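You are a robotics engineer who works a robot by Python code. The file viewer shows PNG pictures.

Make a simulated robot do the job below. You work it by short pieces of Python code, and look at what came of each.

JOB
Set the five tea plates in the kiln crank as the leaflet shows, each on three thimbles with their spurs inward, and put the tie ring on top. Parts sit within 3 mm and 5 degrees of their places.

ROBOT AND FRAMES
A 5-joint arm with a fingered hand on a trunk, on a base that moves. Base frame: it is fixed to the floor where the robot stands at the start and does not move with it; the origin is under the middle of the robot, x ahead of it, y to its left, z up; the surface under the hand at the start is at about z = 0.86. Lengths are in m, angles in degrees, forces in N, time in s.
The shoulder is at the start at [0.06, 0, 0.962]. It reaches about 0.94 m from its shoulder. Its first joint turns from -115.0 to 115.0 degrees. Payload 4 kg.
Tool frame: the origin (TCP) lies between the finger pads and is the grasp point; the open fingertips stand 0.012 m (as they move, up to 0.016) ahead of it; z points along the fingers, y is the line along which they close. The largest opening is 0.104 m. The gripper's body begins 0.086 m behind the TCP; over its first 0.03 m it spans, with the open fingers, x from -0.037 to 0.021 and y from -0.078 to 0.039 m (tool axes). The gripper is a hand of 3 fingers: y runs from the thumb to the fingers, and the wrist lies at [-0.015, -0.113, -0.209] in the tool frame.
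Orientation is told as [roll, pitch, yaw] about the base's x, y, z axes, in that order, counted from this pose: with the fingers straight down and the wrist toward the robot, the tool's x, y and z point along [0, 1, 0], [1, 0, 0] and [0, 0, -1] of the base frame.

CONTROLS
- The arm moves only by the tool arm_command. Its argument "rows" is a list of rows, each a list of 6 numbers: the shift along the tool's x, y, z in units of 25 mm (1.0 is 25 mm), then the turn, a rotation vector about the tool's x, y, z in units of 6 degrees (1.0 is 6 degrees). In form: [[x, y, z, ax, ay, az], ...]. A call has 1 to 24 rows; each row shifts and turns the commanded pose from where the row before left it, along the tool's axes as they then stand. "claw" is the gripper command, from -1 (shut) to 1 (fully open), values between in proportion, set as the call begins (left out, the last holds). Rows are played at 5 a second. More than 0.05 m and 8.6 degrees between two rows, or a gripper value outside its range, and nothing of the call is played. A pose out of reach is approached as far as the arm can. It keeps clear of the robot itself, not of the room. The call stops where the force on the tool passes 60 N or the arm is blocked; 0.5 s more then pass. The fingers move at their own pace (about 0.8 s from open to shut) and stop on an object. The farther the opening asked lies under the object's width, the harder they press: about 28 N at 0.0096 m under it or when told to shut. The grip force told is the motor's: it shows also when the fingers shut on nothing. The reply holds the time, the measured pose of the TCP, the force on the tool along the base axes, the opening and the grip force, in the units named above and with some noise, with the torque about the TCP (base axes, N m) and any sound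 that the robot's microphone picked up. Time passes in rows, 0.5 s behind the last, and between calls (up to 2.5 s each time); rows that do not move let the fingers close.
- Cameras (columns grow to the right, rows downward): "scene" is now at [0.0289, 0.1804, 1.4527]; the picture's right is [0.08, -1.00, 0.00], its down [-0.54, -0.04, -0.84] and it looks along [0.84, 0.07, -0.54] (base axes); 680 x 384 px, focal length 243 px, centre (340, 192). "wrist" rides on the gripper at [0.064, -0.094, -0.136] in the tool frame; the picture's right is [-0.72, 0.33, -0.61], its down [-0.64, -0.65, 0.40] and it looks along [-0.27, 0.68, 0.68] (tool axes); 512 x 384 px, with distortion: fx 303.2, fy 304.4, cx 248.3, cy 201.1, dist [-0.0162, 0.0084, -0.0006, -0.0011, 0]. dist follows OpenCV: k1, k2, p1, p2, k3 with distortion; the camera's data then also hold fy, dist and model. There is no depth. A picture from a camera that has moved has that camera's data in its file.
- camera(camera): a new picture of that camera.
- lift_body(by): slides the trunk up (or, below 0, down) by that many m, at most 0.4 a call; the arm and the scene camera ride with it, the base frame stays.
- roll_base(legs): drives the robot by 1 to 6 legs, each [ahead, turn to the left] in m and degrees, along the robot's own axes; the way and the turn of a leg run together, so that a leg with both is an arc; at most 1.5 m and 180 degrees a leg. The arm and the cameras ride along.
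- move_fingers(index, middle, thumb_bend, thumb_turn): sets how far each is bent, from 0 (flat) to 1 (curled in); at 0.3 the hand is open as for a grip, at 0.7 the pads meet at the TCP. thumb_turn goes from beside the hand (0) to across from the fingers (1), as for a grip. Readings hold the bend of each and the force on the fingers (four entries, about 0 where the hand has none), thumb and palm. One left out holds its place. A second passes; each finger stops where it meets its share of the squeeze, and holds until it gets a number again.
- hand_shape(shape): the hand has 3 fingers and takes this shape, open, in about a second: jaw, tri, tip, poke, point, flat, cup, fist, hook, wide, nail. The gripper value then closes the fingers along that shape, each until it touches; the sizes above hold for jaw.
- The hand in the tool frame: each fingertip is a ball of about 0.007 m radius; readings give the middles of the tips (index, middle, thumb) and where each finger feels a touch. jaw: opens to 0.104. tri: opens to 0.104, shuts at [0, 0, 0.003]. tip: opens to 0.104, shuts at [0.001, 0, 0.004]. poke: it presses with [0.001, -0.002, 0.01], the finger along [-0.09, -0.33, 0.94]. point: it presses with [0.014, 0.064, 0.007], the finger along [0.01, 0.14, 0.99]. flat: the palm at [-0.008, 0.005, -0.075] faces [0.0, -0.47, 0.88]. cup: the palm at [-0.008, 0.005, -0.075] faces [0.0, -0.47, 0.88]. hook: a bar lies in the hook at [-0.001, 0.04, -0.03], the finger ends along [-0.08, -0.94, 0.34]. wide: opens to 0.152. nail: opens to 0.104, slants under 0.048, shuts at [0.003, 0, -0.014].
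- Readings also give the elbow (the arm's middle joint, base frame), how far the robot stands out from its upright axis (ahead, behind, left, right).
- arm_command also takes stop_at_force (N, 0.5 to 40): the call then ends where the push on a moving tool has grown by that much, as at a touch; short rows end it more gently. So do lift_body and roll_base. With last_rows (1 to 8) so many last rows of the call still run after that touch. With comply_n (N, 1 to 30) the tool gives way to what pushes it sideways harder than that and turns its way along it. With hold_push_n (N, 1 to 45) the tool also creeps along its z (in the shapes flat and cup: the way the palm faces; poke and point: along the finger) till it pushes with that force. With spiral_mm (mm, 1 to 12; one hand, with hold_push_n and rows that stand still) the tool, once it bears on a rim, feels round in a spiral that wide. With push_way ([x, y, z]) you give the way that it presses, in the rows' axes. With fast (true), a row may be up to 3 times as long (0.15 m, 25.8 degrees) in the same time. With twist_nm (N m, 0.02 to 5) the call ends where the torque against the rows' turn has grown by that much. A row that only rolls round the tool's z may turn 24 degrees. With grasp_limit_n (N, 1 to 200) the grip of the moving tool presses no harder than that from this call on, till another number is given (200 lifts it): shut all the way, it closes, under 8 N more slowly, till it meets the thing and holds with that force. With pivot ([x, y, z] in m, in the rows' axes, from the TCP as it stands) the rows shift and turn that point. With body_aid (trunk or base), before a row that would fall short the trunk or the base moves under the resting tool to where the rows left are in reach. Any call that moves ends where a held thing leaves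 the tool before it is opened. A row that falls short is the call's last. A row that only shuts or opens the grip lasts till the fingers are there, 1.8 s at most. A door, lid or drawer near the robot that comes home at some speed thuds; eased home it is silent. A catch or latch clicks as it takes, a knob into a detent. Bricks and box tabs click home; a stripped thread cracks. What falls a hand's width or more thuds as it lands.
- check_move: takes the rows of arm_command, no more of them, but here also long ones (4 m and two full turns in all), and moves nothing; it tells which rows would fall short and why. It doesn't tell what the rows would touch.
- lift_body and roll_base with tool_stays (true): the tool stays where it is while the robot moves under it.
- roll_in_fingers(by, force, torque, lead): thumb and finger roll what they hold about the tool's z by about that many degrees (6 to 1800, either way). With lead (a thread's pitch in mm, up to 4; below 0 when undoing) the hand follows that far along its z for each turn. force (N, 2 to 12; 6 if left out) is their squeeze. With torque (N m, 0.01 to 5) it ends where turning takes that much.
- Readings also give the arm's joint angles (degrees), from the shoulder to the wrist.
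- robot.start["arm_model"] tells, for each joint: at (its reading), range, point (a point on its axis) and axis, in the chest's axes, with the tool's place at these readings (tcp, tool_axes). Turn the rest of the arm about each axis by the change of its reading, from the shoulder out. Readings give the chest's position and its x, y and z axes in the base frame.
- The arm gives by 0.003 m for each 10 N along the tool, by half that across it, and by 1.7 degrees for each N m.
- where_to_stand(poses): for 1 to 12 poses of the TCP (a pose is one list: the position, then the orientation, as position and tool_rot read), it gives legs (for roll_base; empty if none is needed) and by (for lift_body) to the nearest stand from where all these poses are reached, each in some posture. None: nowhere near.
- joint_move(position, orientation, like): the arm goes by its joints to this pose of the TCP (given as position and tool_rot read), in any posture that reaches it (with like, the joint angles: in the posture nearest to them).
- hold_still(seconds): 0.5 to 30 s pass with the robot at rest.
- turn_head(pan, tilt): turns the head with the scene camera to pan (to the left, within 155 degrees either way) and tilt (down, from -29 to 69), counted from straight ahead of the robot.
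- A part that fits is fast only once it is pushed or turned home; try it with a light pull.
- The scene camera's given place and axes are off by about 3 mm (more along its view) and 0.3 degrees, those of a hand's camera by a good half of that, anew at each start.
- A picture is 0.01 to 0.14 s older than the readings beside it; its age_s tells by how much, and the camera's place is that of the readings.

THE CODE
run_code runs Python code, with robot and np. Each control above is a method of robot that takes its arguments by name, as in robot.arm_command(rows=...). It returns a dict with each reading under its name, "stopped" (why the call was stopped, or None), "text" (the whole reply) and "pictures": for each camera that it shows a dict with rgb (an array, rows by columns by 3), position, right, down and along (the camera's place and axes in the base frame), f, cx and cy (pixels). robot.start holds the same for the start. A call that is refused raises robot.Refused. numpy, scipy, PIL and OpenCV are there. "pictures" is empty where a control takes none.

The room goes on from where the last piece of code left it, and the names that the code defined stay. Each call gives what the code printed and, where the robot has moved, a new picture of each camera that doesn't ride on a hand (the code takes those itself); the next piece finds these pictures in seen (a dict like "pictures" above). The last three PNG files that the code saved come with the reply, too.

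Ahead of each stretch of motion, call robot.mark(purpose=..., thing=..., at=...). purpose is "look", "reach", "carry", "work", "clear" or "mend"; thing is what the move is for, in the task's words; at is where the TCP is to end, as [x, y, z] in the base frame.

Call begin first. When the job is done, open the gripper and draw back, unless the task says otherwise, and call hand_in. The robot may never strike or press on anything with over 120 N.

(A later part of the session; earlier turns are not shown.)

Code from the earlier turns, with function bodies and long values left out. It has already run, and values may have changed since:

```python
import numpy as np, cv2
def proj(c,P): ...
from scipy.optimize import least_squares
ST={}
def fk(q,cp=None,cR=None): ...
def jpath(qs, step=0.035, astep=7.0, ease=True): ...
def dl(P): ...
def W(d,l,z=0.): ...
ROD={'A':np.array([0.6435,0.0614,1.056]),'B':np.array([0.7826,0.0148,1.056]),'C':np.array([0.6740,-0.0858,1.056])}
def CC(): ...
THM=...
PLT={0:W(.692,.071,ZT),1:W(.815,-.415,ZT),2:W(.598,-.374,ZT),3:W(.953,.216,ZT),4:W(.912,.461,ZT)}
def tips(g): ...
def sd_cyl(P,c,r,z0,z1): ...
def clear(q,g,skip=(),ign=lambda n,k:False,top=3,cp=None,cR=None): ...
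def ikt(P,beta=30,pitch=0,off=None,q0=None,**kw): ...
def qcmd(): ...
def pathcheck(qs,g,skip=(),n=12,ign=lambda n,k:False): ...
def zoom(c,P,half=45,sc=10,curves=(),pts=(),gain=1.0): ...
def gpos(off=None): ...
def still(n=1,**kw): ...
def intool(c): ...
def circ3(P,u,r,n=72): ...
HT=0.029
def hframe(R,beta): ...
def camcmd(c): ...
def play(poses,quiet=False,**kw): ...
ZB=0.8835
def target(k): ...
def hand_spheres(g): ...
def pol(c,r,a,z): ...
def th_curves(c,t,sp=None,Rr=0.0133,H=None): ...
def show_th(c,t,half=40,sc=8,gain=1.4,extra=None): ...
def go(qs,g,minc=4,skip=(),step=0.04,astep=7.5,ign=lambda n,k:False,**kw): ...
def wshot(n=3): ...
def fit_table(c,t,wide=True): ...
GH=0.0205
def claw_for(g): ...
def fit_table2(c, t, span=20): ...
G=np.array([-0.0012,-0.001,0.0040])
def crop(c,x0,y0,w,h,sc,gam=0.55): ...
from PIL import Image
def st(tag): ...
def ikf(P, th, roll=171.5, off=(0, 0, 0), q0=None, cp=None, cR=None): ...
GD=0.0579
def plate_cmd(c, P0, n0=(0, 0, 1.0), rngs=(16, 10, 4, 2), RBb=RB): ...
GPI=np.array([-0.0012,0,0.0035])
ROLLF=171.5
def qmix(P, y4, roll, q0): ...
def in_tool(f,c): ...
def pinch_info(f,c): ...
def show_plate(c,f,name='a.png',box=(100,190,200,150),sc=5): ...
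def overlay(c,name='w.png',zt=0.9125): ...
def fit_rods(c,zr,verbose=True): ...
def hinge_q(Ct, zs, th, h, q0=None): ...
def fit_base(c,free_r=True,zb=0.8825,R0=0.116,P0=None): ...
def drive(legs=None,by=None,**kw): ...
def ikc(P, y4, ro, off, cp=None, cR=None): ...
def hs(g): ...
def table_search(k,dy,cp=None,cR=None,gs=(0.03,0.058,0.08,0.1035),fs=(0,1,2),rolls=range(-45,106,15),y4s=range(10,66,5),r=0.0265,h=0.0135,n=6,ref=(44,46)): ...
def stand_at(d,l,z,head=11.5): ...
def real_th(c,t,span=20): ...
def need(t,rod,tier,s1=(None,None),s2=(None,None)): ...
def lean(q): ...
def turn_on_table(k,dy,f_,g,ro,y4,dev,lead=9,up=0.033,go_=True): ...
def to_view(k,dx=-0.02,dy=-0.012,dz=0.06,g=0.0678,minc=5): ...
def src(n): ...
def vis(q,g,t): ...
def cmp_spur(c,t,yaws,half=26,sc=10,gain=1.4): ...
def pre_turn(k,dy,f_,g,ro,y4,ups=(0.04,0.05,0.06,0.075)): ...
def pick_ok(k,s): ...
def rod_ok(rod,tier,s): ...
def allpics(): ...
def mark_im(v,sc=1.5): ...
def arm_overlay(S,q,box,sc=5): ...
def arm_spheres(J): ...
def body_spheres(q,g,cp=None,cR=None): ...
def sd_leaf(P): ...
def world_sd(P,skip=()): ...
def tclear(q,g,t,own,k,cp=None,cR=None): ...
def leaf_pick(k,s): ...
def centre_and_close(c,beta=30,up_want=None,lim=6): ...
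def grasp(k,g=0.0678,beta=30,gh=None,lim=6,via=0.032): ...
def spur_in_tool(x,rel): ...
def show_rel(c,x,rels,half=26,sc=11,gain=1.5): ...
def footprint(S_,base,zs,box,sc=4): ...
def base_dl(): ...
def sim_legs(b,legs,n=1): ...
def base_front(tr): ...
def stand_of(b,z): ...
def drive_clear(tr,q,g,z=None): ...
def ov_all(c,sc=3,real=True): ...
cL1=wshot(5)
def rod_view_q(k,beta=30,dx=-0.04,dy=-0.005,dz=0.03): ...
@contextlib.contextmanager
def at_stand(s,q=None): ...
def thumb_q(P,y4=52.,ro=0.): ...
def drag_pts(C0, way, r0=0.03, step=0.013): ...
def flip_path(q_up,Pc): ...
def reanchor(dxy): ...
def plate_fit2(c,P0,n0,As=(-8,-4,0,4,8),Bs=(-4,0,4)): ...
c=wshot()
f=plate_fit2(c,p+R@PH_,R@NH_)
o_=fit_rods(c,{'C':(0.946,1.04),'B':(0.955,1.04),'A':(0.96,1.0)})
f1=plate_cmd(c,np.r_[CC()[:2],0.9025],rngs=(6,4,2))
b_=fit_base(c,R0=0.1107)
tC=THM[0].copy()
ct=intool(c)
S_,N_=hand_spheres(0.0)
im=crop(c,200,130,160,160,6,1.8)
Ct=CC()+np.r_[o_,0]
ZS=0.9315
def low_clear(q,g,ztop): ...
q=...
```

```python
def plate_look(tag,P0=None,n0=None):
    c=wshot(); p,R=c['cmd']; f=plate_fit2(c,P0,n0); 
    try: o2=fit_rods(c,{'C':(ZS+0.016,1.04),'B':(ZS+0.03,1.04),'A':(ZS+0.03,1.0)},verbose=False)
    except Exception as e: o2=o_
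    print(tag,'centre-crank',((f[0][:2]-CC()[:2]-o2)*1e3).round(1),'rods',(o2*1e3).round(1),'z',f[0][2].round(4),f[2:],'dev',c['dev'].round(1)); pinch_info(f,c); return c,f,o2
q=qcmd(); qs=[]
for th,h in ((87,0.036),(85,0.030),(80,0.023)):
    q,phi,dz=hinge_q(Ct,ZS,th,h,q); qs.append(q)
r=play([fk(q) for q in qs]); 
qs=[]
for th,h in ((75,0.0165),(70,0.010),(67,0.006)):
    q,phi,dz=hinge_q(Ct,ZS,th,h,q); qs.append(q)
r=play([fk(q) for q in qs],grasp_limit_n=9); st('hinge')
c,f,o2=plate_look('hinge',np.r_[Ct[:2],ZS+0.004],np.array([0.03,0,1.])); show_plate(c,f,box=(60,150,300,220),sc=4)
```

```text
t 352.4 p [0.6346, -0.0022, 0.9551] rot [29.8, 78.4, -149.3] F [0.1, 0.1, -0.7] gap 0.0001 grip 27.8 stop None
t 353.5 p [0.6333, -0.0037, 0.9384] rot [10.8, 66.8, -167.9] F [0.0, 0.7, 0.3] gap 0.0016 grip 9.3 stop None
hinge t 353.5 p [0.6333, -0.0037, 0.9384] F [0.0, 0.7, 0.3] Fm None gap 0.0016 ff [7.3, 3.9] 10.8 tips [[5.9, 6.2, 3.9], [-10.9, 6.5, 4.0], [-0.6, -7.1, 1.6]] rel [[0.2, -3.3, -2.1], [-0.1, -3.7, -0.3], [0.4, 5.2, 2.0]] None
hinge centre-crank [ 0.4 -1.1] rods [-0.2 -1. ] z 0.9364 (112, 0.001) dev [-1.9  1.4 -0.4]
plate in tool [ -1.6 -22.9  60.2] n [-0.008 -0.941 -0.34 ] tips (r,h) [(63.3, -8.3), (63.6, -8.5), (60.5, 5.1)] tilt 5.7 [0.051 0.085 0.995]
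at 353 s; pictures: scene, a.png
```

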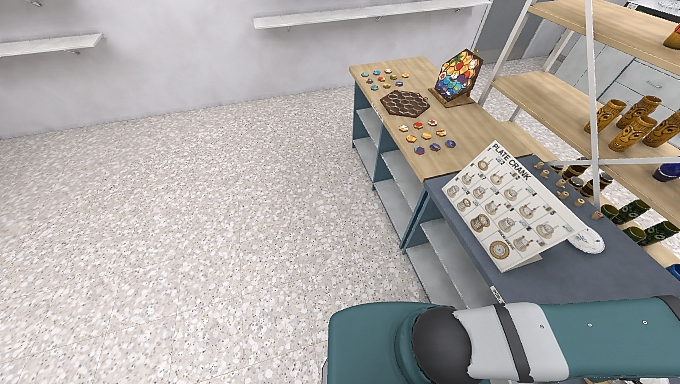

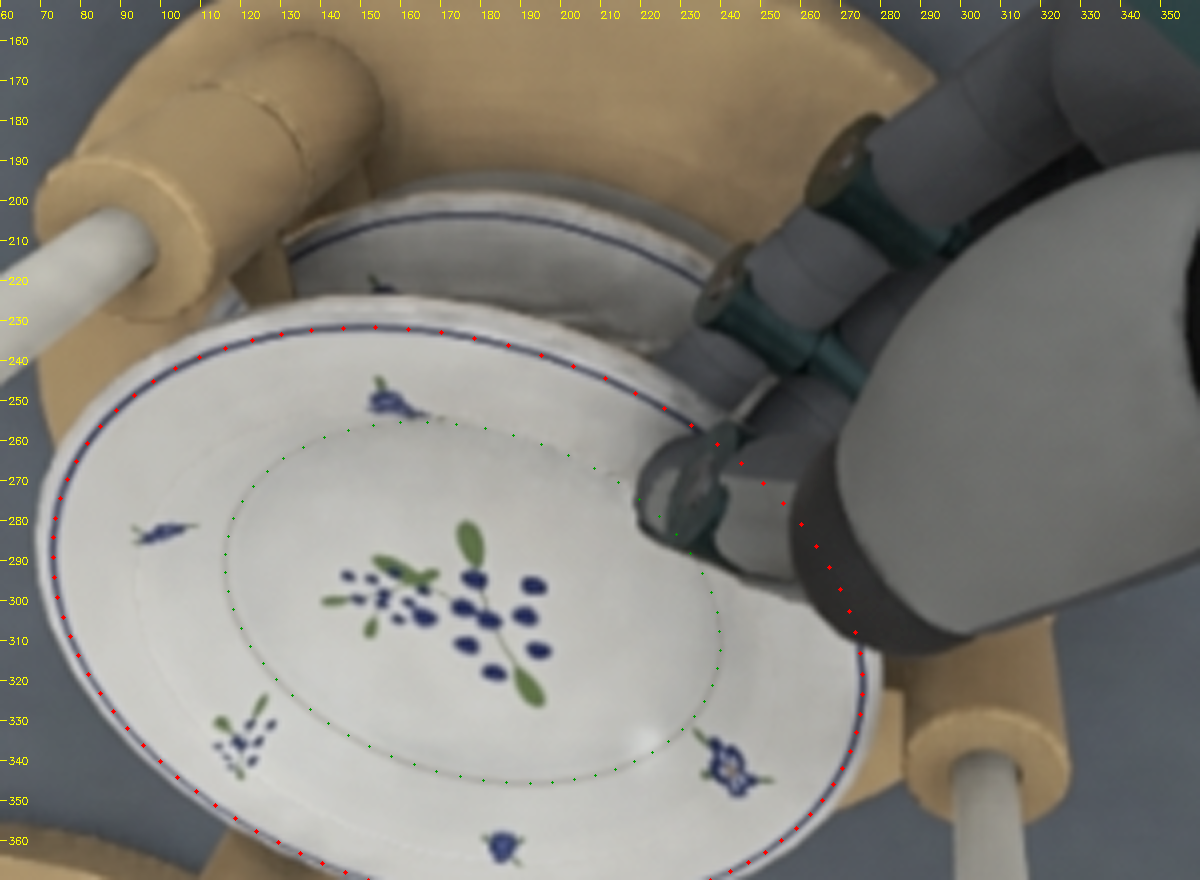

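```python
P0=gpos(GPI); dxy=np.array([-0.0008,0.0011,0])
qs=[ikf(P0+dxy*s+[0,0,dz],th,ROLLF,GPI,qcmd())[0] for s,dz,th in ((0.5,-0.002,66.5),(1,-0.004,66),(1,-0.0048,66))]
r=play([fk(q) for q in qs],grasp_limit_n=6); st('down')
c,f,o2=plate_look('down',np.r_[Ct[:2],ZS+0.002],np.array([0.0,0.02,1.]))
```

```text
t 354.4 p [0.6326, -0.0039, 0.9341] rot [9.9, 65.8, -168.6] F [-0.3, 0.4, -0.8] gap 0.0016 grip 6.2 stop None
down t 354.4 p [0.6326, -0.0039, 0.9341] F [-0.3, 0.4, -0.8] Fm None gap 0.0016 ff [5.2, 2.8] 7.7 tips [[5.9, 6.2, 3.9], [-10.9, 6.5, 4.0], [-1.4, -7.8, 1.7]] rel [[0.2, -3.1, -1.7], [-0.2, -4.7, -2.2], [0.1, 6.3, 2.7]] None
down centre-crank [-0.3 -0.6] rods [-0.1 -0.8] z 0.9335 (119, 0.003) dev [-2.6  1.5 -1.8]
plate in tool [ -0.9 -25.6  59.2] n [ 0.025 -0.924 -0.381] tips (r,h) [(63.7, -8.2), (64.0, -8.9), (60.0, 5.4)] tilt 3.1 [0.025 0.049 0.999]
at 354 s; pictures: scene
```

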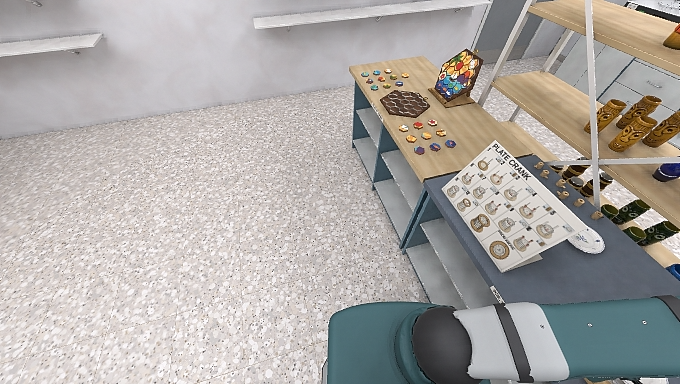

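```python
P0=gpos(GPI); q=ikf(P0+[-0.0003,0.0003,-0.0022],65.5,ROLLF,GPI,qcmd())[0]; print(low_clear(q,0.002,0.9045),low_clear(q,0.011,0.9045))
r=play([fk(q)]); st('down')
c,f,o2=plate_look('down',np.r_[Ct[:2],ZS+0.001],np.array([0.0,0.02,1.]))
```

```text
(9.1, 6.2) (5.9, 3.5)
t 355.0 p [0.6326, -0.0037, 0.9331] rot [9.7, 65.5, -168.9] F [-0.2, 0.0, 0.3] gap 0.0008 grip 6.4 stop None
down t 355.0 p [0.6326, -0.0037, 0.9331] F [-0.2, 0.0, 0.3] Fm None gap 0.0008 ff [5.6, 2.2] 7.8 tips [[5.9, 6.2, 3.9], [-10.9, 6.5, 4.0], [-1.8, -8.3, 2.9]] rel [[0.1, -2.4, -1.0], [-1.0, -4.8, -2.4], [0.0, 5.4, 1.7]] None
down centre-crank [-0.2 -0.4] rods [-0.2 -0.9] z 0.9321 (119, 0.001) dev [-2.7  0.2 -1.5]
plate in tool [ -0.5 -27.   59. ] n [ 0.047 -0.916 -0.398] tips (r,h) [(64.1, -8.2), (64.6, -9.3), (58.9, 5.2)] tilt 1.7 [0.016 0.025 1.   ]
at 355 s; pictures: scene
```

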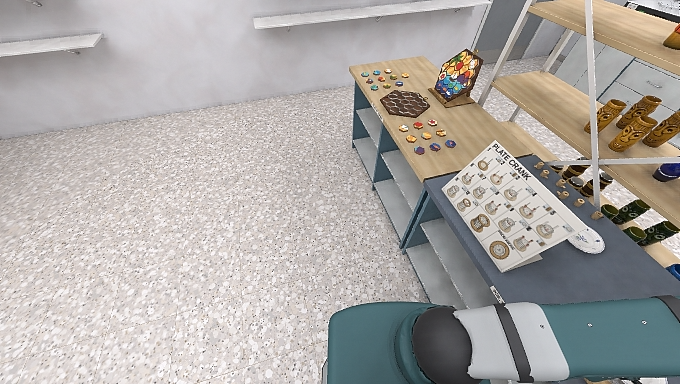

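```python
robot.mark(purpose='clear',thing='tea plate',at=list(map(float,gpos()-0.04*np.array([1,0,0]))))
r=still(2,claw=claw_for(0.0105)); st('open')
c,f,o2=plate_look('open',np.r_[Ct[:2],ZS],np.array([0.0,0.01,1.]))
```

```text
t 356.2 p [0.6325, -0.0039, 0.9328] rot [9.7, 65.4, -168.9] F [-0.2, -0.6, 0.0] gap 0.0108 grip 0.1 stop None
open t 356.2 p [0.6325, -0.0039, 0.9328] F [-0.2, -0.6, 0.0] Fm [0.04, -0.13, -0.27] gap 0.0108 ff [0.0, 0.0] 0.0 tips [[6.4, 12.4, 4.3], [-11.0, 13.5, 4.5], [-1.6, -12.6, 2.6]] rel [None, None, None] None
open centre-crank [-0.7 -0.7] rods [-0.1 -0.6] z 0.9317 (122, 0.002) dev [-2.5 -0.  -1.6]
plate in tool [ -0.5 -26.4  58.8] n [ 0.066 -0.912 -0.406] tips (r,h) [(66.0, -12.8), (66.5, -15.0), (57.0, 10.2)] tilt 0.6 [0.008 0.006 1.   ]
at 356 s; pictures: scene
```

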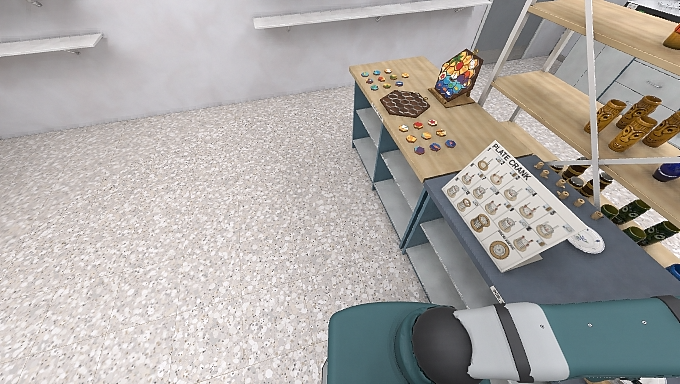

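```python
PLT[0]=np.r_[CC()[:2],0.915]
def back_off(dist=0.04,n=3):
    P0=gpos(GPI); R=ST['cmd'][1]; fw=np.cross([0,0,1.],R[:,0]); fw/=np.linalg.norm(fw); q=qcmd(); th=np.degrees(np.arccos(-R[2,2])); out=[]
    for s,h in ((0.008,0.0003),(0.02,0.0008),(dist,0.004)):
        q=ikf(P0-fw*s+[0,0,h],th,ROLLF,GPI,q)[0]; out.append(q)
    return out
qs=back_off(); print([low_clear(q,0.011,0.9045) for q in qs])
r=play([fk(q) for q in qs]); c,f,o2=plate_look('free',np.r_[Ct[:2],ZS],np.array([0.0,0.0,1.])); overlay(c,zt=0.9415)
```

```text
[(8.5, 7.3), (15.8, 14.9), (34.3, 33.6)]
t 357.3 p [0.5919, -0.0045, 0.9356] rot [9.5, 65.3, -169.4] F [0.3, 0.2, 0.8] gap 0.0109 grip 0.0 stop None
free centre-crank [-0.3 -0.7] rods [-0.1 -1. ] z 0.932 (122, 0.001) dev [-2.6  2.  -0.8]
plate in tool [ -1.4 -39.7  97.1] n [ 0.066 -0.912 -0.406] tips (r,h) [(106.3, -9.3), (106.6, -11.6), (97.3, 13.6)] tilt 0.5 [0.007 0.005 1.   ]
at 357 s; pictures: scene, w.png
```

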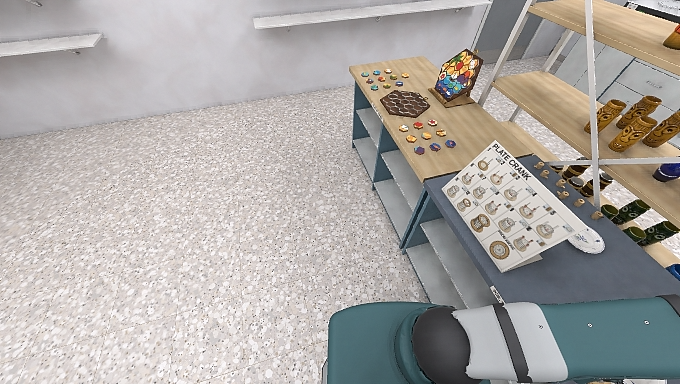

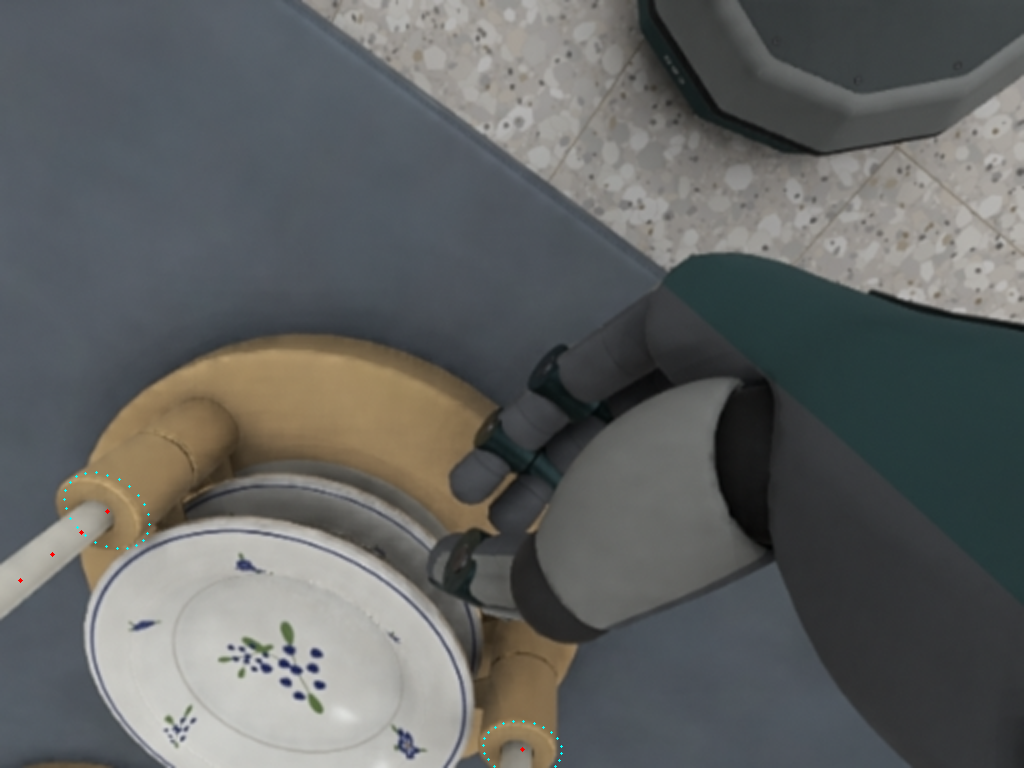

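```python
def tier_check(c,rod,tiers,off=(0,0,0),dys=(-6,0,6),half=34,sc=8,gain=1.5):
    cc=camcmd(c); ims=[]
    for dy_ in dys:
        cur=[]
        for ti in tiers:
            tt=np.r_[ROD[rod][:2],ZB+HT*(ti-1),target(rod)+dy_]; tt[:3]+=off; b_,s_=th_curves(cc,tt); cur+=s_+b_[1:]
        cur.append(b_[0])
        ims.append(zoom(cc,pol(ROD[rod],0.008,target(rod),ZB+HT*(np.mean(tiers)-0.5))[None],half,sc,curves=cur,gain=gain))
    return np.hstack(ims)
Image.fromarray(np.vstack([tier_check(c,'A',(1,2),(0,-0.001,0.002),half=45,sc=6),tier_check(c,'C',(1,2),(0,-0.001,0.002),half=45,sc=6)])).save('a.png')
```

```text
at 357 s; pictures: a.png
```

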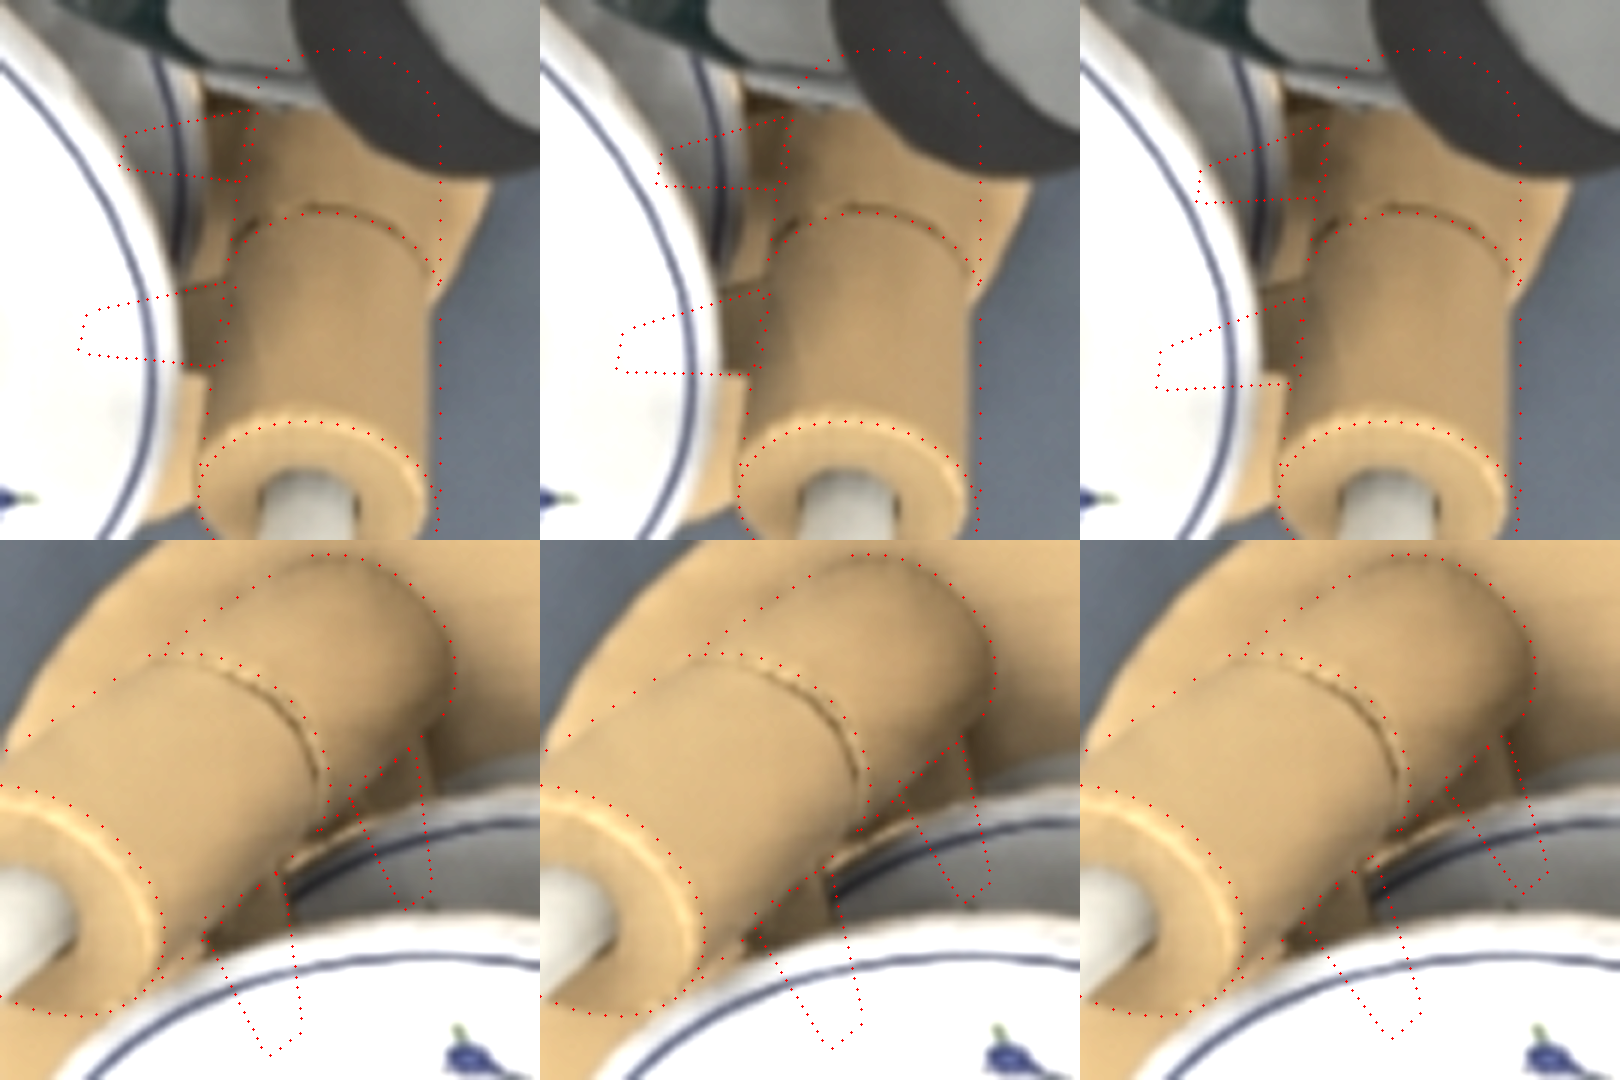

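```python
cc=dict(cL1); cc.update(camcmd(cL1)); cc['position']=cL1['rep']; ims=[]
for k in (7,8,9,10,14):
    try:
        t=fit_table(cc,THM[k],wide=False) if k!=14 else fit_table(cc,THM[k]+[-0.002,-0.01,0,0],wide=False)
        t=fit_table2(cc,t,15); print(k,THM[k].round(4),t.round(4),np.round(dl(t[:3]),3)); THM[k]=t; ims.append(show_th(cc,t,20,9))
    except Exception as e: print(k,e)
Image.fromarray(np.hstack(ims)).save('a.png')
f4=plate_cmd(cL1,PLT[4]+[0,0,0.0176],rngs=(8,4,2)); print(f4,PLT[4]); f3=plate_cmd(cL1,PLT[3]+[0,0,0.0176],rngs=(6,4,2)); print(f3,PLT[3])
```

```text
7 [  1.0144   0.5026   0.86   -28.2   ] [  1.0156   0.5037   0.86   -19.0451] [1.097 0.285 0.86 ]
8 [ 0.9862  0.5743  0.86   26.8   ] [ 0.9859  0.5742  0.86   18.1605] [1.082 0.36  0.86 ]
9 [  0.9472   0.6193   0.86   111.8   ] [  0.9444   0.6189   0.86   115.1764] [1.051 0.413 0.86 ]
10 [  0.9754   0.6895   0.86   -73.2   ] [  0.9769   0.6903   0.86   -82.9622] [1.097 0.476 0.86 ]
14 [ 0.7211  0.4201  0.86   16.836 ] [ 0.7154  0.4129  0.86   20.6612] [0.785 0.258 0.86 ]
(array([0.80072689, 0.64192865, 0.87441697]), array([0.00132462, 0.01284513, 0.99991662]), 28, 0.0) [0.79845438 0.63775827 0.86      ]
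(array([0.8945, 0.4148, 0.8776]), array([0., 0., 1.]), 0, nan) [0.8945 0.4148 0.86  ]
at 357 s; pictures: a.png
```

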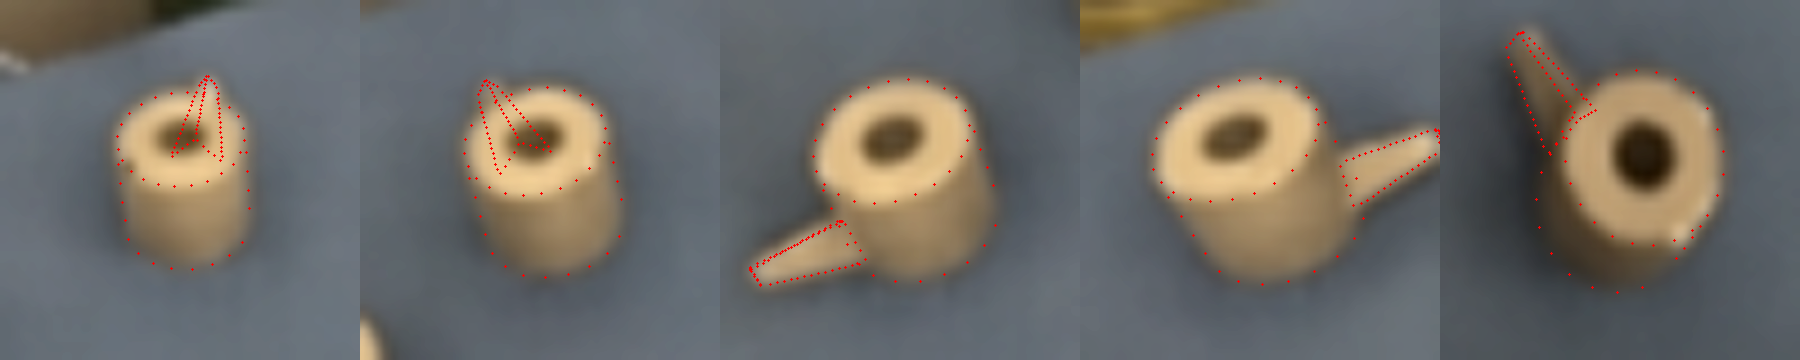

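```python
PLT[4]=np.array([0.7995,0.641,0.86])
sL=stand_at(0.294,0.42,1.23,11.8+15)
import time; t0_=time.time()
for k,rod in ((8,'A'),(7,'A'),(11,'B'),(10,'B'),(9,'C'),(12,'C'),(13,'C')):
    dy=need(THM[k],rod,3,sL,sL); print('t',k,rod,round(dy,1),'pick',pick_ok(k,sL)); o=table_search(k,dy,*sL,n=4)
print(time.time()-t0_)
```

```text
Traceback (most recent call last):
  File "code220", line 5, in <module>
    dy=need(THM[k],rod,3,sL,sL); print('t',k,rod,round(dy,1),'pick',pick_ok(k,sL)); o=table_search(k,dy,*sL,n=4)
  File "code148", line 3, in need
    return wrap(target(rod)-(t[3]+hyaw(np.r_[ROD[rod][:2],ZB+HT*(tier-1)+GH],*s2)-hyaw(t[:3]+[0,0,GH],*s1)))
                                  ~~~~^^^^^^^^^^^^^^^^^^^^^^^^^^^^^^^^^^^^^^^^^^^
  File "code143", line 36, in hyaw
    q=ikc(np.array(P,float),y4,ro,G,cp,cR)
  File "code140", line 16, in ikc
    v=_RC[key]@(np.array(off)-WRT); X=cR.T@(P-cp)-S_; rho=np.hypot(X[0],X[1]); az=np.arctan2(X[1],X[0])-np.arcsin(v[1]/rho)
                                      ~~~~~~~~~~~^~~
ValueError: operands could not be broadcast together with shapes (3,) (121,4)
at 357 s; pictures: none, as the robot has not moved
```

```python
import types,dis
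S_=np.array([0.06,0.,0.])
qq=ikc(W(0.7,0.1,1.0),46,44,G); print((fk(qq)[0]+fk(qq)[1]@G-W(0.7,0.1,1.0))*1e3)
def gl(code):
    s={i.argval for i in dis.get_instructions(code) if i.opname=='LOAD_GLOBAL'}
    for k in code.co_consts:
        if isinstance(k,types.CodeType): s|=gl(k)
    return s
use={}
for n,v in list(globals().items()):
    if isinstance(v,types.FunctionType) and v.__globals__ is globals():
        for g_ in gl(v.__code__):
            if g_ in globals() and not callable(globals()[g_]) and not isinstance(globals()[g_],types.ModuleType): use.setdefault(g_,[]).append(n)
print({k:v[:3] for k,v in use.items()})
```

```text
[ 0.08164018 -0.0089331   0.03219954]
{'robot': ['shot', 'play', 'still'], 'R0': ['rpy2R', 'R2rpy'], 'A_at': ['fk_chest'], 'A_tcp': ['fk_chest'], 'A_pt': ['fk_chest'], 'A_R': ['fk_chest'], 'A_ax': ['fk_chest'], 'JI': ['upd'], 'ST': ['upd', 'fk', 'ik'], 'A_rng': ['ik', 'opt_path', 'ikf'], 'S2': ['s2'], 'e2': ['dl', 'W', 'fclear'], 'e1': ['dl', 'W', 'world_sd'], 'S3': ['s3', 's3b'], 'S4': ['s4'], 'KP': ['handview'], 'S6': ['s6'], 'ROD': ['CC', 'world_sd', 'target'], 'TIPTAB': ['tips'], 'HS_FIX': ['hand_spheres'], 'THM': ['world_sd', 'plan_push', 'grasp'], 'PLT': ['world_sd', 'tclear', 'ov_all'], 'ZB': ['world_sd', 'seat', 'fclear'], 'ZT': ['world_sd', 'unhid', 'fclear'], 'HT': ['world_sd', 'sil_model', 'roi'], 'RING': ['world_sd', 'tclear'], 'RS': ['ikt'], 'G': ['ikt', 'gpos', 'fit_hand'], 'RT': ['top_edges', 'fit_top', 'fit_hand'], 'RH': ['top_edges', 'fit_top', 'fit_hand'], 'Z6': ['still'], 'CAMR': ['camat', 'fit_table2'], 'CAMP': ['camat', 'fit_hand', 'visible'], 'SP': ['spur_pts'], 'COR': ['turned'], 'GH': ['centre_and_close', 'grasp', 'carry_view'], 'Wh': ['show_push'], 'RR': ['fit_ring'], 'RP': ['fit_plate', 'fit_plate_tool'], 'GP': ['plate_in_tool'],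 'RB': ['fit_plate_tool', 'show_plate'], 'CT': ['onx1'], 'BP': ['qth'], 'PP': ['qth'], 'TH_W': ['qth'], 'xx': ['score'], 'uu': ['score'], 'Lh': ['score'], 'ct': ['score'], '_HS': ['hs'], 'GPI': ['pinch_q', 'plate_fit2', 'hinge_q'], 'ROLLF': ['pinch_q', 'place_q', 'hinge_q'], 'NH_': ['held_clear'], 'PH_': ['held_clear', 'place_q', 'hinge_q'], 'fm': ['nq'], 'dirn': ['nq'], 'Pp1': ['nq'], 'L2_': ['ikc'], '_RC': ['ikc'], 'S_': ['ikc'], 'L1_': ['ikc'], 'A2_': ['ikc'], 'WRT': ['ikc'], 'A1_': ['ikc'], 'Y0_': ['ikc', 'lean'], 'PIT': ['twist'], 'BETA': ['twist'], 'HB': ['twist'], 'c': ['vis', 'pre_turn'], 'TH_OFF': ['thumb_q'], 'ZD': ['drag_pts'], 'Ct': ['low_clear'], 'ZS': ['plate_look'], 'o_': ['plate_look']}
at 357 s; pictures: none, as the robot has not moved
```

```python
S_=np.array([0.06,-0.0001,0.0001])
sL=stand_at(0.294,0.42,1.23,11.8+15); t0_=time.time()
for k,rod in ((8,'A'),(7,'A'),(11,'B'),(10,'B'),(9,'C'),(12,'C'),(13,'C')):
    dy=need(THM[k],rod,3,sL,sL); print('t',k,rod,round(dy,1),'pick',pick_ok(k,sL)); o=table_search(k,dy,*sL,n=4)
print(time.time()-t0_)
```

```text
t 8 A -15.3 pick (5.3, 'th9', 't0')
8 -15.298084694801076 46 found
   (11.6, 0.1035, 'm', -15, 35, ('table', 'i0'))
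   (11.6, 0.1035, 'm', -15, 30, ('spur', 'm1'))
   (9.7, 0.058, 'm', 0, 35, ('spur', 'm1'))
   (9.6, 0.1035, 'm', 0, 35, ('spur', 'm1'))
t 7 A 16.8 pick (17.6, 'shelf', 'i0')
7 16.785886593207522 95 found
   (10.9, 0.1035, 'm', 75, 50, ('own', 'm1'))
   (11.4, 0.03, 'm', 90, 45, ('own', 't0'))
   (13.3, 0.058, 'm', 90, 45, ('spur', 'i0'))
   (14.7, 0.08, 'm', 90, 45, ('spur', 'i0'))
t 11 B -15.6 pick (9.2, 'th10', 'm1')
11 -15.623933258144149 168 found
   (11.9, 0.058, 'm', 90, 45, ('own', 'i0'))
   (11.6, 0.058, 'm', 90, 50, ('own', 'i0'))
   (12.3, 0.058, 'm', 90, 40, ('own', 'i0'))
   (11.4, 0.058, 'm', 90, 55, ('own', 'i0'))
t 10 B -31.1 pick (12.7, 'shelf', 'i0')
10 -31.06526522946382 64 found
   (8.3, 0.08, 'i', 15, 30, ('pl4', 't0'))
   (8.6, 0.08, 'i', 0, 30, ('own', 'i1'))
   (7.3, 0.03, 'i', 15, 35, ('table', 'm0'))
   (7.1, 0.058, 'i', 15, 35, ('table', 'm0'))
t 9 C 17.8 pick (-9.1, 'th8', 'm1')
9 17.786334966547713 116 found
   (12.5, 0.03, 'm', 0, 35, ('own', 'm1'))
   (13.0, 0.03, 'm', 0, 30, ('own', 'm1'))
   (13.5, 0.03, 'm', 0, 25, ('table', 'i0'))
   (11.9, 0.058, 'm', 0, 20, ('own', 'm1'))
t 12 C -40.4 pick (19.8, 'shelf', 'i1')
12 -40.417675117974454 52 found
   (12.0, 0.058, 't', 45, 55, ('leaflet', 'fore'))
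   (14.3, 0.058, 't', 30, 55, ('leaflet', 'fore'))
   (10.5, 0.058, 't', 30, 50, ('leaflet', 'fore'))
   (12.7, 0.058, 't', 30, 60, ('leaflet', 'fore'))
t 13 C 27.3 pick (2.8, 'leaflet', 'fore')
13 27.28162557725591 163 found
   (11.1, 0.1035, 't', 0, 50, ('own', 't1'))
   (10.8, 0.08, 't', 0, 45, ('own', 't1'))
   (10.8, 0.1035, 't', 0, 45, ('own', 't1'))
   (11.3, 0.08, 't', 0, 40, ('own', 't1'))
16.012003660202026
at 357 s; pictures: none, as the robot has not moved
```

```python
def qbeta(P,beta,s):
    with at_stand(s):
        q0=ikc(np.array(P,float),46,44,G); q,e=ikt(P,beta,0,G,q0); return q
for l_ in (0.42,0.47,0.52):
    s=stand_at(0.294,l_,1.23,11.8+15)
    for beta in (30,25,20,15):
        q=qbeta(np.r_[ROD['B'][:2],ZB+2*HT+GH],beta,s)
        print(l_,beta,round(lean(q),1),clear(q,0.022,cp=s[0],cR=s[1],ign=lambda n,k:k.startswith(('th','sp','pl')) or n[0] in 'imt' and len(n)==2,top=3),clear(q,0.058,cp=s[0],cR=s[1],ign=lambda n,k:k!='rodB',top=1))
    print('   picks',[(k,leaf_pick(k,s)) for k in (7,8,9,10,11,12,13)])
```

```text
0.42 30 46.3 [(3.1, 'rodA', 'roll'), (64.8, 'rodC', 'palm'), (160.9, 'leaflet', 'fore')] [(19.0, 'rodB', 'palm')]
0.42 25 43.6 [(13.6, 'rodA', 'roll'), (69.5, 'rodC', 'palm'), (165.8, 'leaflet', 'fore')] [(11.4, 'rodB', 'palm')]
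0.42 20 41.4 [(3.5, 'rodB', 'palm'), (24.8, 'rodA', 'roll'), (74.9, 'rodC', 'palm')] [(3.5, 'rodB', 'palm')]
0.42 15 39.5 [(-4.5, 'rodB', 'palm'), (34.8, 'rodA', 'roll'), (81.8, 'rodC', 'palm')] [(-4.5, 'rodB', 'palm')]
   picks [(7, (30, 41)), (8, (46, 53)), (9, (49, 66)), (10, (42, 46)), (11, (47, 55)), (12, (32, 41)), (13, (3, 92))]
0.47 30 46.3 [(5.7, 'rodA', 'roll'), (65.5, 'rodC', 'palm'), (146.9, 'leaflet', 'fore')] [(19.0, 'rodB', 'palm')]
0.47 25 43.6 [(14.6, 'rodA', 'roll'), (69.7, 'rodC', 'palm'), (150.8, 'leaflet', 'fore')] [(11.4, 'rodB', 'palm')]
0.47 20 41.4 [(3.5, 'rodB', 'palm'), (24.6, 'rodA', 'roll'), (75.6, 'rodC', 'palm')] [(3.5, 'rodB', 'palm')]
0.47 15 39.5 [(-4.5, 'rodB', 'palm'), (34.6, 'rodA', 'roll'), (82.3, 'rodC', 'palm')] [(-4.5, 'rodB', 'palm')]
   picks [(7, (16, 33)), (8, (41, 51)), (9, (47, 66)), (10, (43, 47)), (11, (50, 58)), (12, (42, 47)), (13, (1, 95))]
0.52 30 46.3 [(7.7, 'rodA', 'roll'), (66.3, 'rodC', 'palm'), (129.0, 'leaflet', 'fore')] [(19.0, 'rodB', 'palm')]
0.52 25 43.6 [(16.0, 'rodA', 'roll'), (70.0, 'rodC', 'palm'), (131.2, 'leaflet', 'fore')] [(11.4, 'rodB', 'palm')]
0.52 20 41.4 [(3.5, 'rodB', 'palm'), (24.6, 'rodA', 'roll'), (75.5, 'rodC', 'palm')] [(3.5, 'rodB', 'palm')]
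0.52 15 39.5 [(-4.5, 'rodB', 'palm'), (34.2, 'rodA', 'roll'), (82.9, 'rodC', 'palm')] [(-4.5, 'rodB', 'palm')]
   picks [(7, None), (8, (34, 46)), (9, (44, 64)), (10, (42, 46)), (11, (51, 59)), (12, (46, 50)), (13, (-1, 97))]
at 357 s; pictures: none, as the robot has not moved
```

```python
def plan_to_L(goal):
    b0=base_dl()
    fn=lambda y:[[float(y[0]),float(y[1])],[0.17,float(goal[2]-b0[2]-y[1])]]
    sol=least_squares(lambda y:(sim_legs(b0,fn(y))[-1]-goal)[:2],[0.3,0.],x_scale=[0.1,10]).x
    legs=fn(sol); tr=sim_legs(b0,legs); print(np.round(legs,3),tr[-1].round(3),'front',round(base_front(tr),3)); return legs,tr
legs,tr=plan_to_L(np.array([0.236,0.404,15.]))
sL=stand_of(tr[-1],1.236)
dy=need(THM[8],'A',3,sL,sL); o=table_search(8,dy,*sL,n=8,ref=(20,40))
with at_stand(sL):
    qs=pre_turn(8,dy,1,0.0579,0,35,ups=(0.05,0.07))
```

```text
[[  0.314   4.456]
 [  0.17  -63.356]] [ 0.236  0.404 15.   ] front 0.533
8 -15.291245101679692 47 found
   (11.6, 0.1035, 'm', -15, 35, ('table', 'i0'))
   (11.6, 0.1035, 'm', -15, 30, ('spur', 'm1'))
   (9.7, 0.058, 'm', 0, 35, ('spur', 'm1'))
   (9.6, 0.1035, 'm', 0, 35, ('spur', 'm1'))
   (9.0, 0.08, 'm', 0, 35, ('spur', 'm1'))
   (8.6, 0.058, 'm', 0, 40, ('table', 't0'))
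   (9.1, 0.1035, 'm', 0, 30, ('spur', 'm1'))
   (8.5, 0.08, 'm', 0, 30, ('spur', 'm1'))
0.05 0 (np.float64(1.0), array([235., 261.])) 0.54 (29.7, 'th8', 'm0')
0.05 0.015 (np.float64(1.0), array([222., 250.])) 1.0 (28.0, 'th8', 'm0')
0.05 0.03 (np.float64(1.0), array([207., 239.])) 1.0 (28.6, 'th8', 'i0')
0.07 0 (np.float64(1.0), array([222., 266.])) 0.58 (30.1, 'shelf', 'm2')
0.07 0.015 (np.float64(1.0), array([209., 256.])) 1.0 (31.0, 'shelf', 'm2')
0.07 0.03 (np.float64(1.0), array([195., 246.])) 1.0 (31.9, 'shelf', 'm2')
at 357 s; pictures: none, as the robot has not moved
```

```python
qv8=qs[1]
with at_stand(sL):
    sh=ST['cp']+0.06*ST['cR'][:,0]; v=(THM[8][:3]-sh)*[1,1,0]; v/=np.linalg.norm(v); qcar=ikc(np.r_[(sh+0.60*v)[:2],1.21],42,0,G)
print(qcar.round(),drive_clear(tr,qcar,GD,1.236))
qc=qcmd(); v1=qmix(W(0.555,-0.09,1.02),35,150,qc); v2=qmix(W(0.57,0.10,1.17),38,80,v1); print(np.round([qc,v1,v2,qcar]),pathcheck([qc,v1,v2,qcar],0.058))
assert pathcheck([qc,v1,v2,qcar],0.058)[0][0]>15 and drive_clear(tr,qcar,GD,1.236)[0]>40
robot.mark(purpose='reach',thing='thimble',at=list(map(float,THM[8][:3]+[0,0,GH])))
r=play(jpath([qc,v1,v2,qcar],step=0.05,astep=14),fast=True,claw=claw_for(GD),grasp_limit_n=200)
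drive(by=-0.065); drive(legs); print(base_dl())
```

```text
[ 21.  18. 101.  20.   0.] (85.1, 'leaflet', 't0')
[[ 91.  54. 116. -19. 172.]
 [ 90.  40. 131. -26. 150.]
 [ 72.  14. 131.  -3.  80.]
 [ 21.  18. 101.  20.   0.]] [(10.1, 'base', 'm0'), (31.6, 'table', 'm1'), (32.2, 'pl0', 't0'), (38.1, 'rodA', 'i0')]
Traceback (most recent call last):
  File "code225", line 6, in <module>
    assert pathcheck([qc,v1,v2,qcar],0.058)[0][0]>15 and drive_clear(tr,qcar,GD,1.236)[0]>40
           ^^^^^^^^^^^^^^^^^^^^^^^^^^^^^^^^^^^^^^^^^^^^^^^^^^^^^^^^^^^^^^^^^^^^^^^^^^^^^^^^^
AssertionError
at 357 s; pictures: none, as the robot has not moved
```

```python
robot.mark(purpose='reach',thing='thimble',at=list(map(float,THM[8][:3]+[0,0,GH])))
r=play(jpath([qc,v1,v2,qcar],step=0.05,astep=14),fast=True,claw=claw_for(GD),grasp_limit_n=200); assert not r['stopped']
drive(by=-0.065); drive(legs); print(base_dl())
c=wshot(); Image.fromarray(ov_all(c,2)).save('a.png')
```

```text
t 361.8 p [0.2923, 0.6063, 1.2794] rot [0.2, -5.2, 65.2] F [-1.0, 0.6, -0.4] gap 0.0561 grip 0.1 stop None
base [0.0529, -0.0069, 85.7] shoulder [0.068 0.042 1.238] dev [-4.4  0.   0.9] None
base [0.1471, 0.4458, 26.0] shoulder [0.293 0.42  1.238] dev [-0.2  1.9 -2.1] None
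[ 0.235  0.406 14.2  ]
at 368 s; pictures: scene, a.png
```

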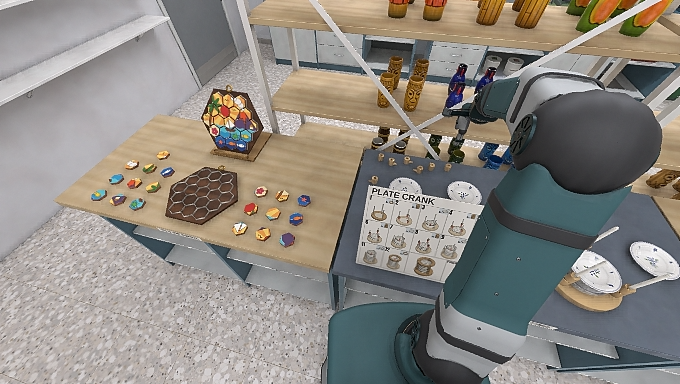

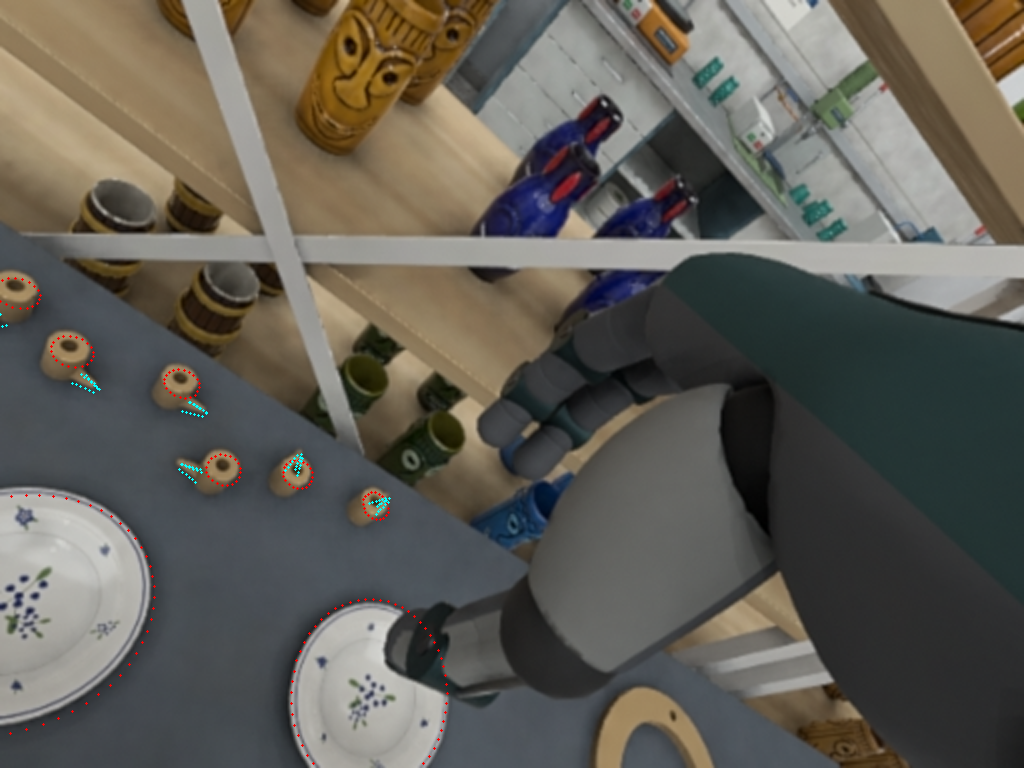

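```python
def turn_view_q(k,dy,f_,g,ro,y4,up=0.05,da=0.018):
    t=THM[k]; off=tips(g)[f_]; sg=np.sign(dy); P_=pol(t,0.0265,t[3]-sg*32,t[2]+0.0135+up); q0=ikc(P_,y4,ro,off)
    a_,b_=hframe(fk(q0)[1],0); a_=a_*[1,1,0]; a_/=np.linalg.norm(a_); return ikc(P_-da*a_,y4,ro,off)
def look_th(k,span=20):
    c=wshot(4); t,cc=real_th(c,THM[k],span); print('seen',t.round(4),'had',THM[k].round(4),'dev',c['dev'].round(1))
    Image.fromarray(np.hstack([cv2.resize(c['rgb'],None,fx=1.5,fy=1.5,interpolation=cv2.INTER_CUBIC),cv2.resize(show_th(cc,t,40),(576,576))])).save('a.png'); return c,t
dy=need(THM[8],'A',3); qv=turn_view_q(8,dy,1,GD,0,35); v1=ikc(W(1.03,0.36,1.07),38,0,G)
go([v1,qv],GD,minc=20); c,t=look_th(8)
```

```text
clear [(28.0, 'th8', 'm0'), (31.2, 'shelf', 'm2'), (40.9, 'th9', 't0'), (41.6, 'sp8', 'm0')]
t 370.7 p [0.9695, 0.5884, 0.9288] rot [0.3, 1.8, 7.1] F [-0.7, 0.2, 0.5] gap 0.0561 grip 0.0 stop None
seen [ 0.9892  0.5762  0.86   18.8956] had [ 0.9859  0.5742  0.86   18.1605] dev [ 0.4  4.  -1.3]
at 371 s; pictures: scene, a.png
```

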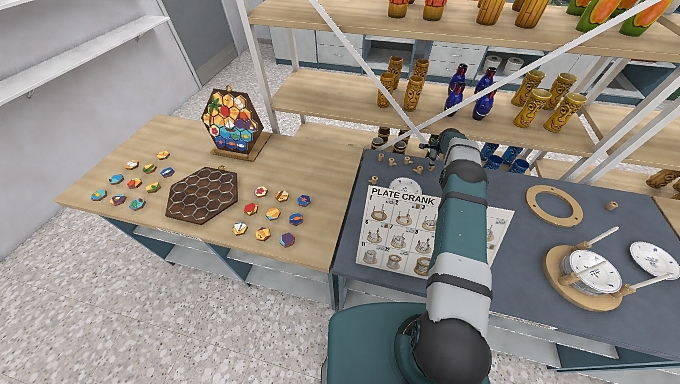

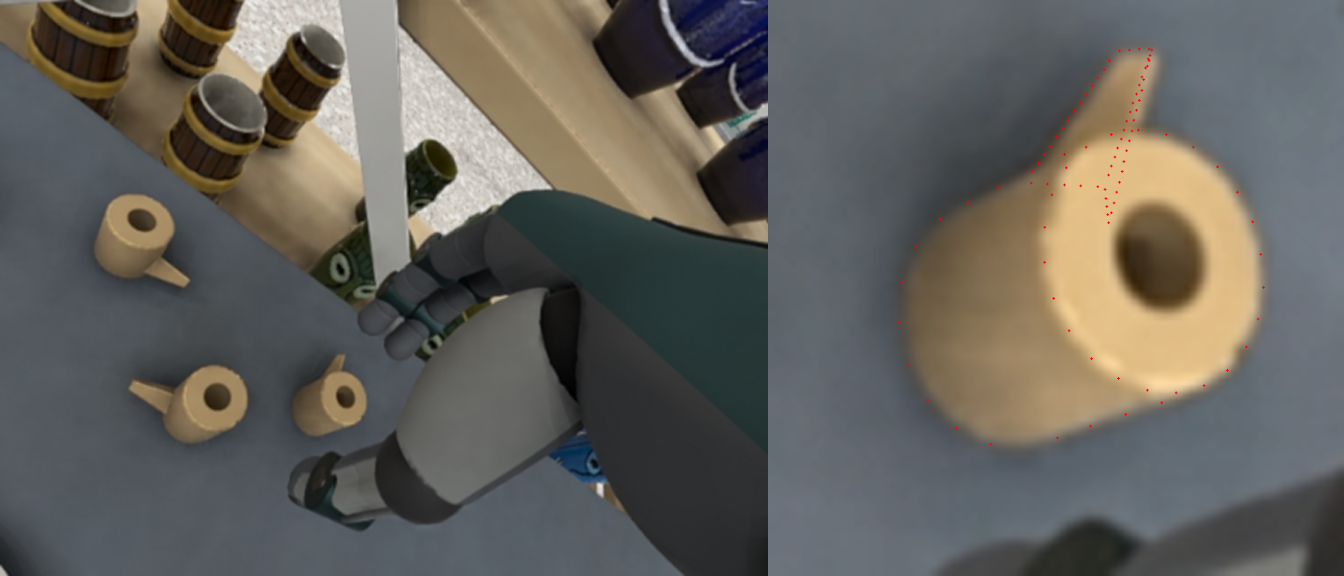

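```python
THM[8]=t
for k in (9,10):
    tk,_=real_th(c,THM[k],15); print(k,tk.round(4),THM[k].round(4)); THM[k]=tk
dy=need(THM[8],'A',3); print(dy)
t1=turn_on_table(8,dy-0.5,1,GD,0,35,c['dev']*1e-3)
c=to_view(8,g=0.055); print('need now',need(THM[8],'A',3))
```

```text
9 [  0.9472   0.6212   0.86   115.3193] [  0.9444   0.6189   0.86   115.1764]
10 [  0.9798   0.6935   0.86   -82.9689] [  0.9769   0.6903   0.86   -82.9622]
-15.938942397129296
contact offsets 20.7 20.7
arc clear (np.float64(0.008595916512153632), 'own', 'm0') (np.float64(0.008363533160224325), 'spur', 'm1')
[(0.8, 'sp8', 'm0'), (2.3, 'th8', 'm0'), (7.8, 'table', 'm0'), (10.6, 'th9', 't1')]
Traceback (most recent call last):
  File "code228", line 5, in <module>
    t1=turn_on_table(8,dy-0.5,1,GD,0,35,c['dev']*1e-3)
  File "code156", line 6, in turn_on_table
    assert pc[0][0]>1.5
           ^^^^^^^^^^^^
AssertionError
at 371 s; pictures: none, as the robot has not moved
```

```python
reanchor(c['dev']*1e-3)
t1=turn_on_table(8,dy-0.5,1,GD,0,35,c['dev']*[0,0,1e-3])
c=to_view(8,g=0.055); print('need now',need(THM[8],'A',3))
```

```text
contact offsets 20.7 20.7
arc clear (np.float64(0.014063930269151979), 'spur', 'm1') (np.float64(0.012721410969892306), 'spur', 'm1')
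[(3.9, 'sp8', 'm0'), (5.5, 'th8', 'm0'), (7.1, 'th9', 't0'), (7.8, 'table', 'm0')]
turned t 373.6 p [0.9778, 0.5924, 0.9124] F [-0.9, -0.5, -0.1] Fm None gap 0.0561 ff [0.0, 0.0] 0.0 tips [[5.7, 36.3, 3.7], [-11.6, 36.4, 4.3], [0.2, -37.2, 3.1]] rel [None, None, None] None
clear [(13.8, 'th8', 'm0'), (21.1, 'shelf', 'm2'), (21.3, 'th9', 't0'), (24.2, 'sp8', 'm0')]
dev [ 0.3 -0.5 -1.7] seen [0.9903 0.5739 0.86   2.0265] predicted [0.9897 0.5734 0.86   2.4566]
need now 0.7653896718971964
at 376 s; pictures: scene, a.png, w.png
```

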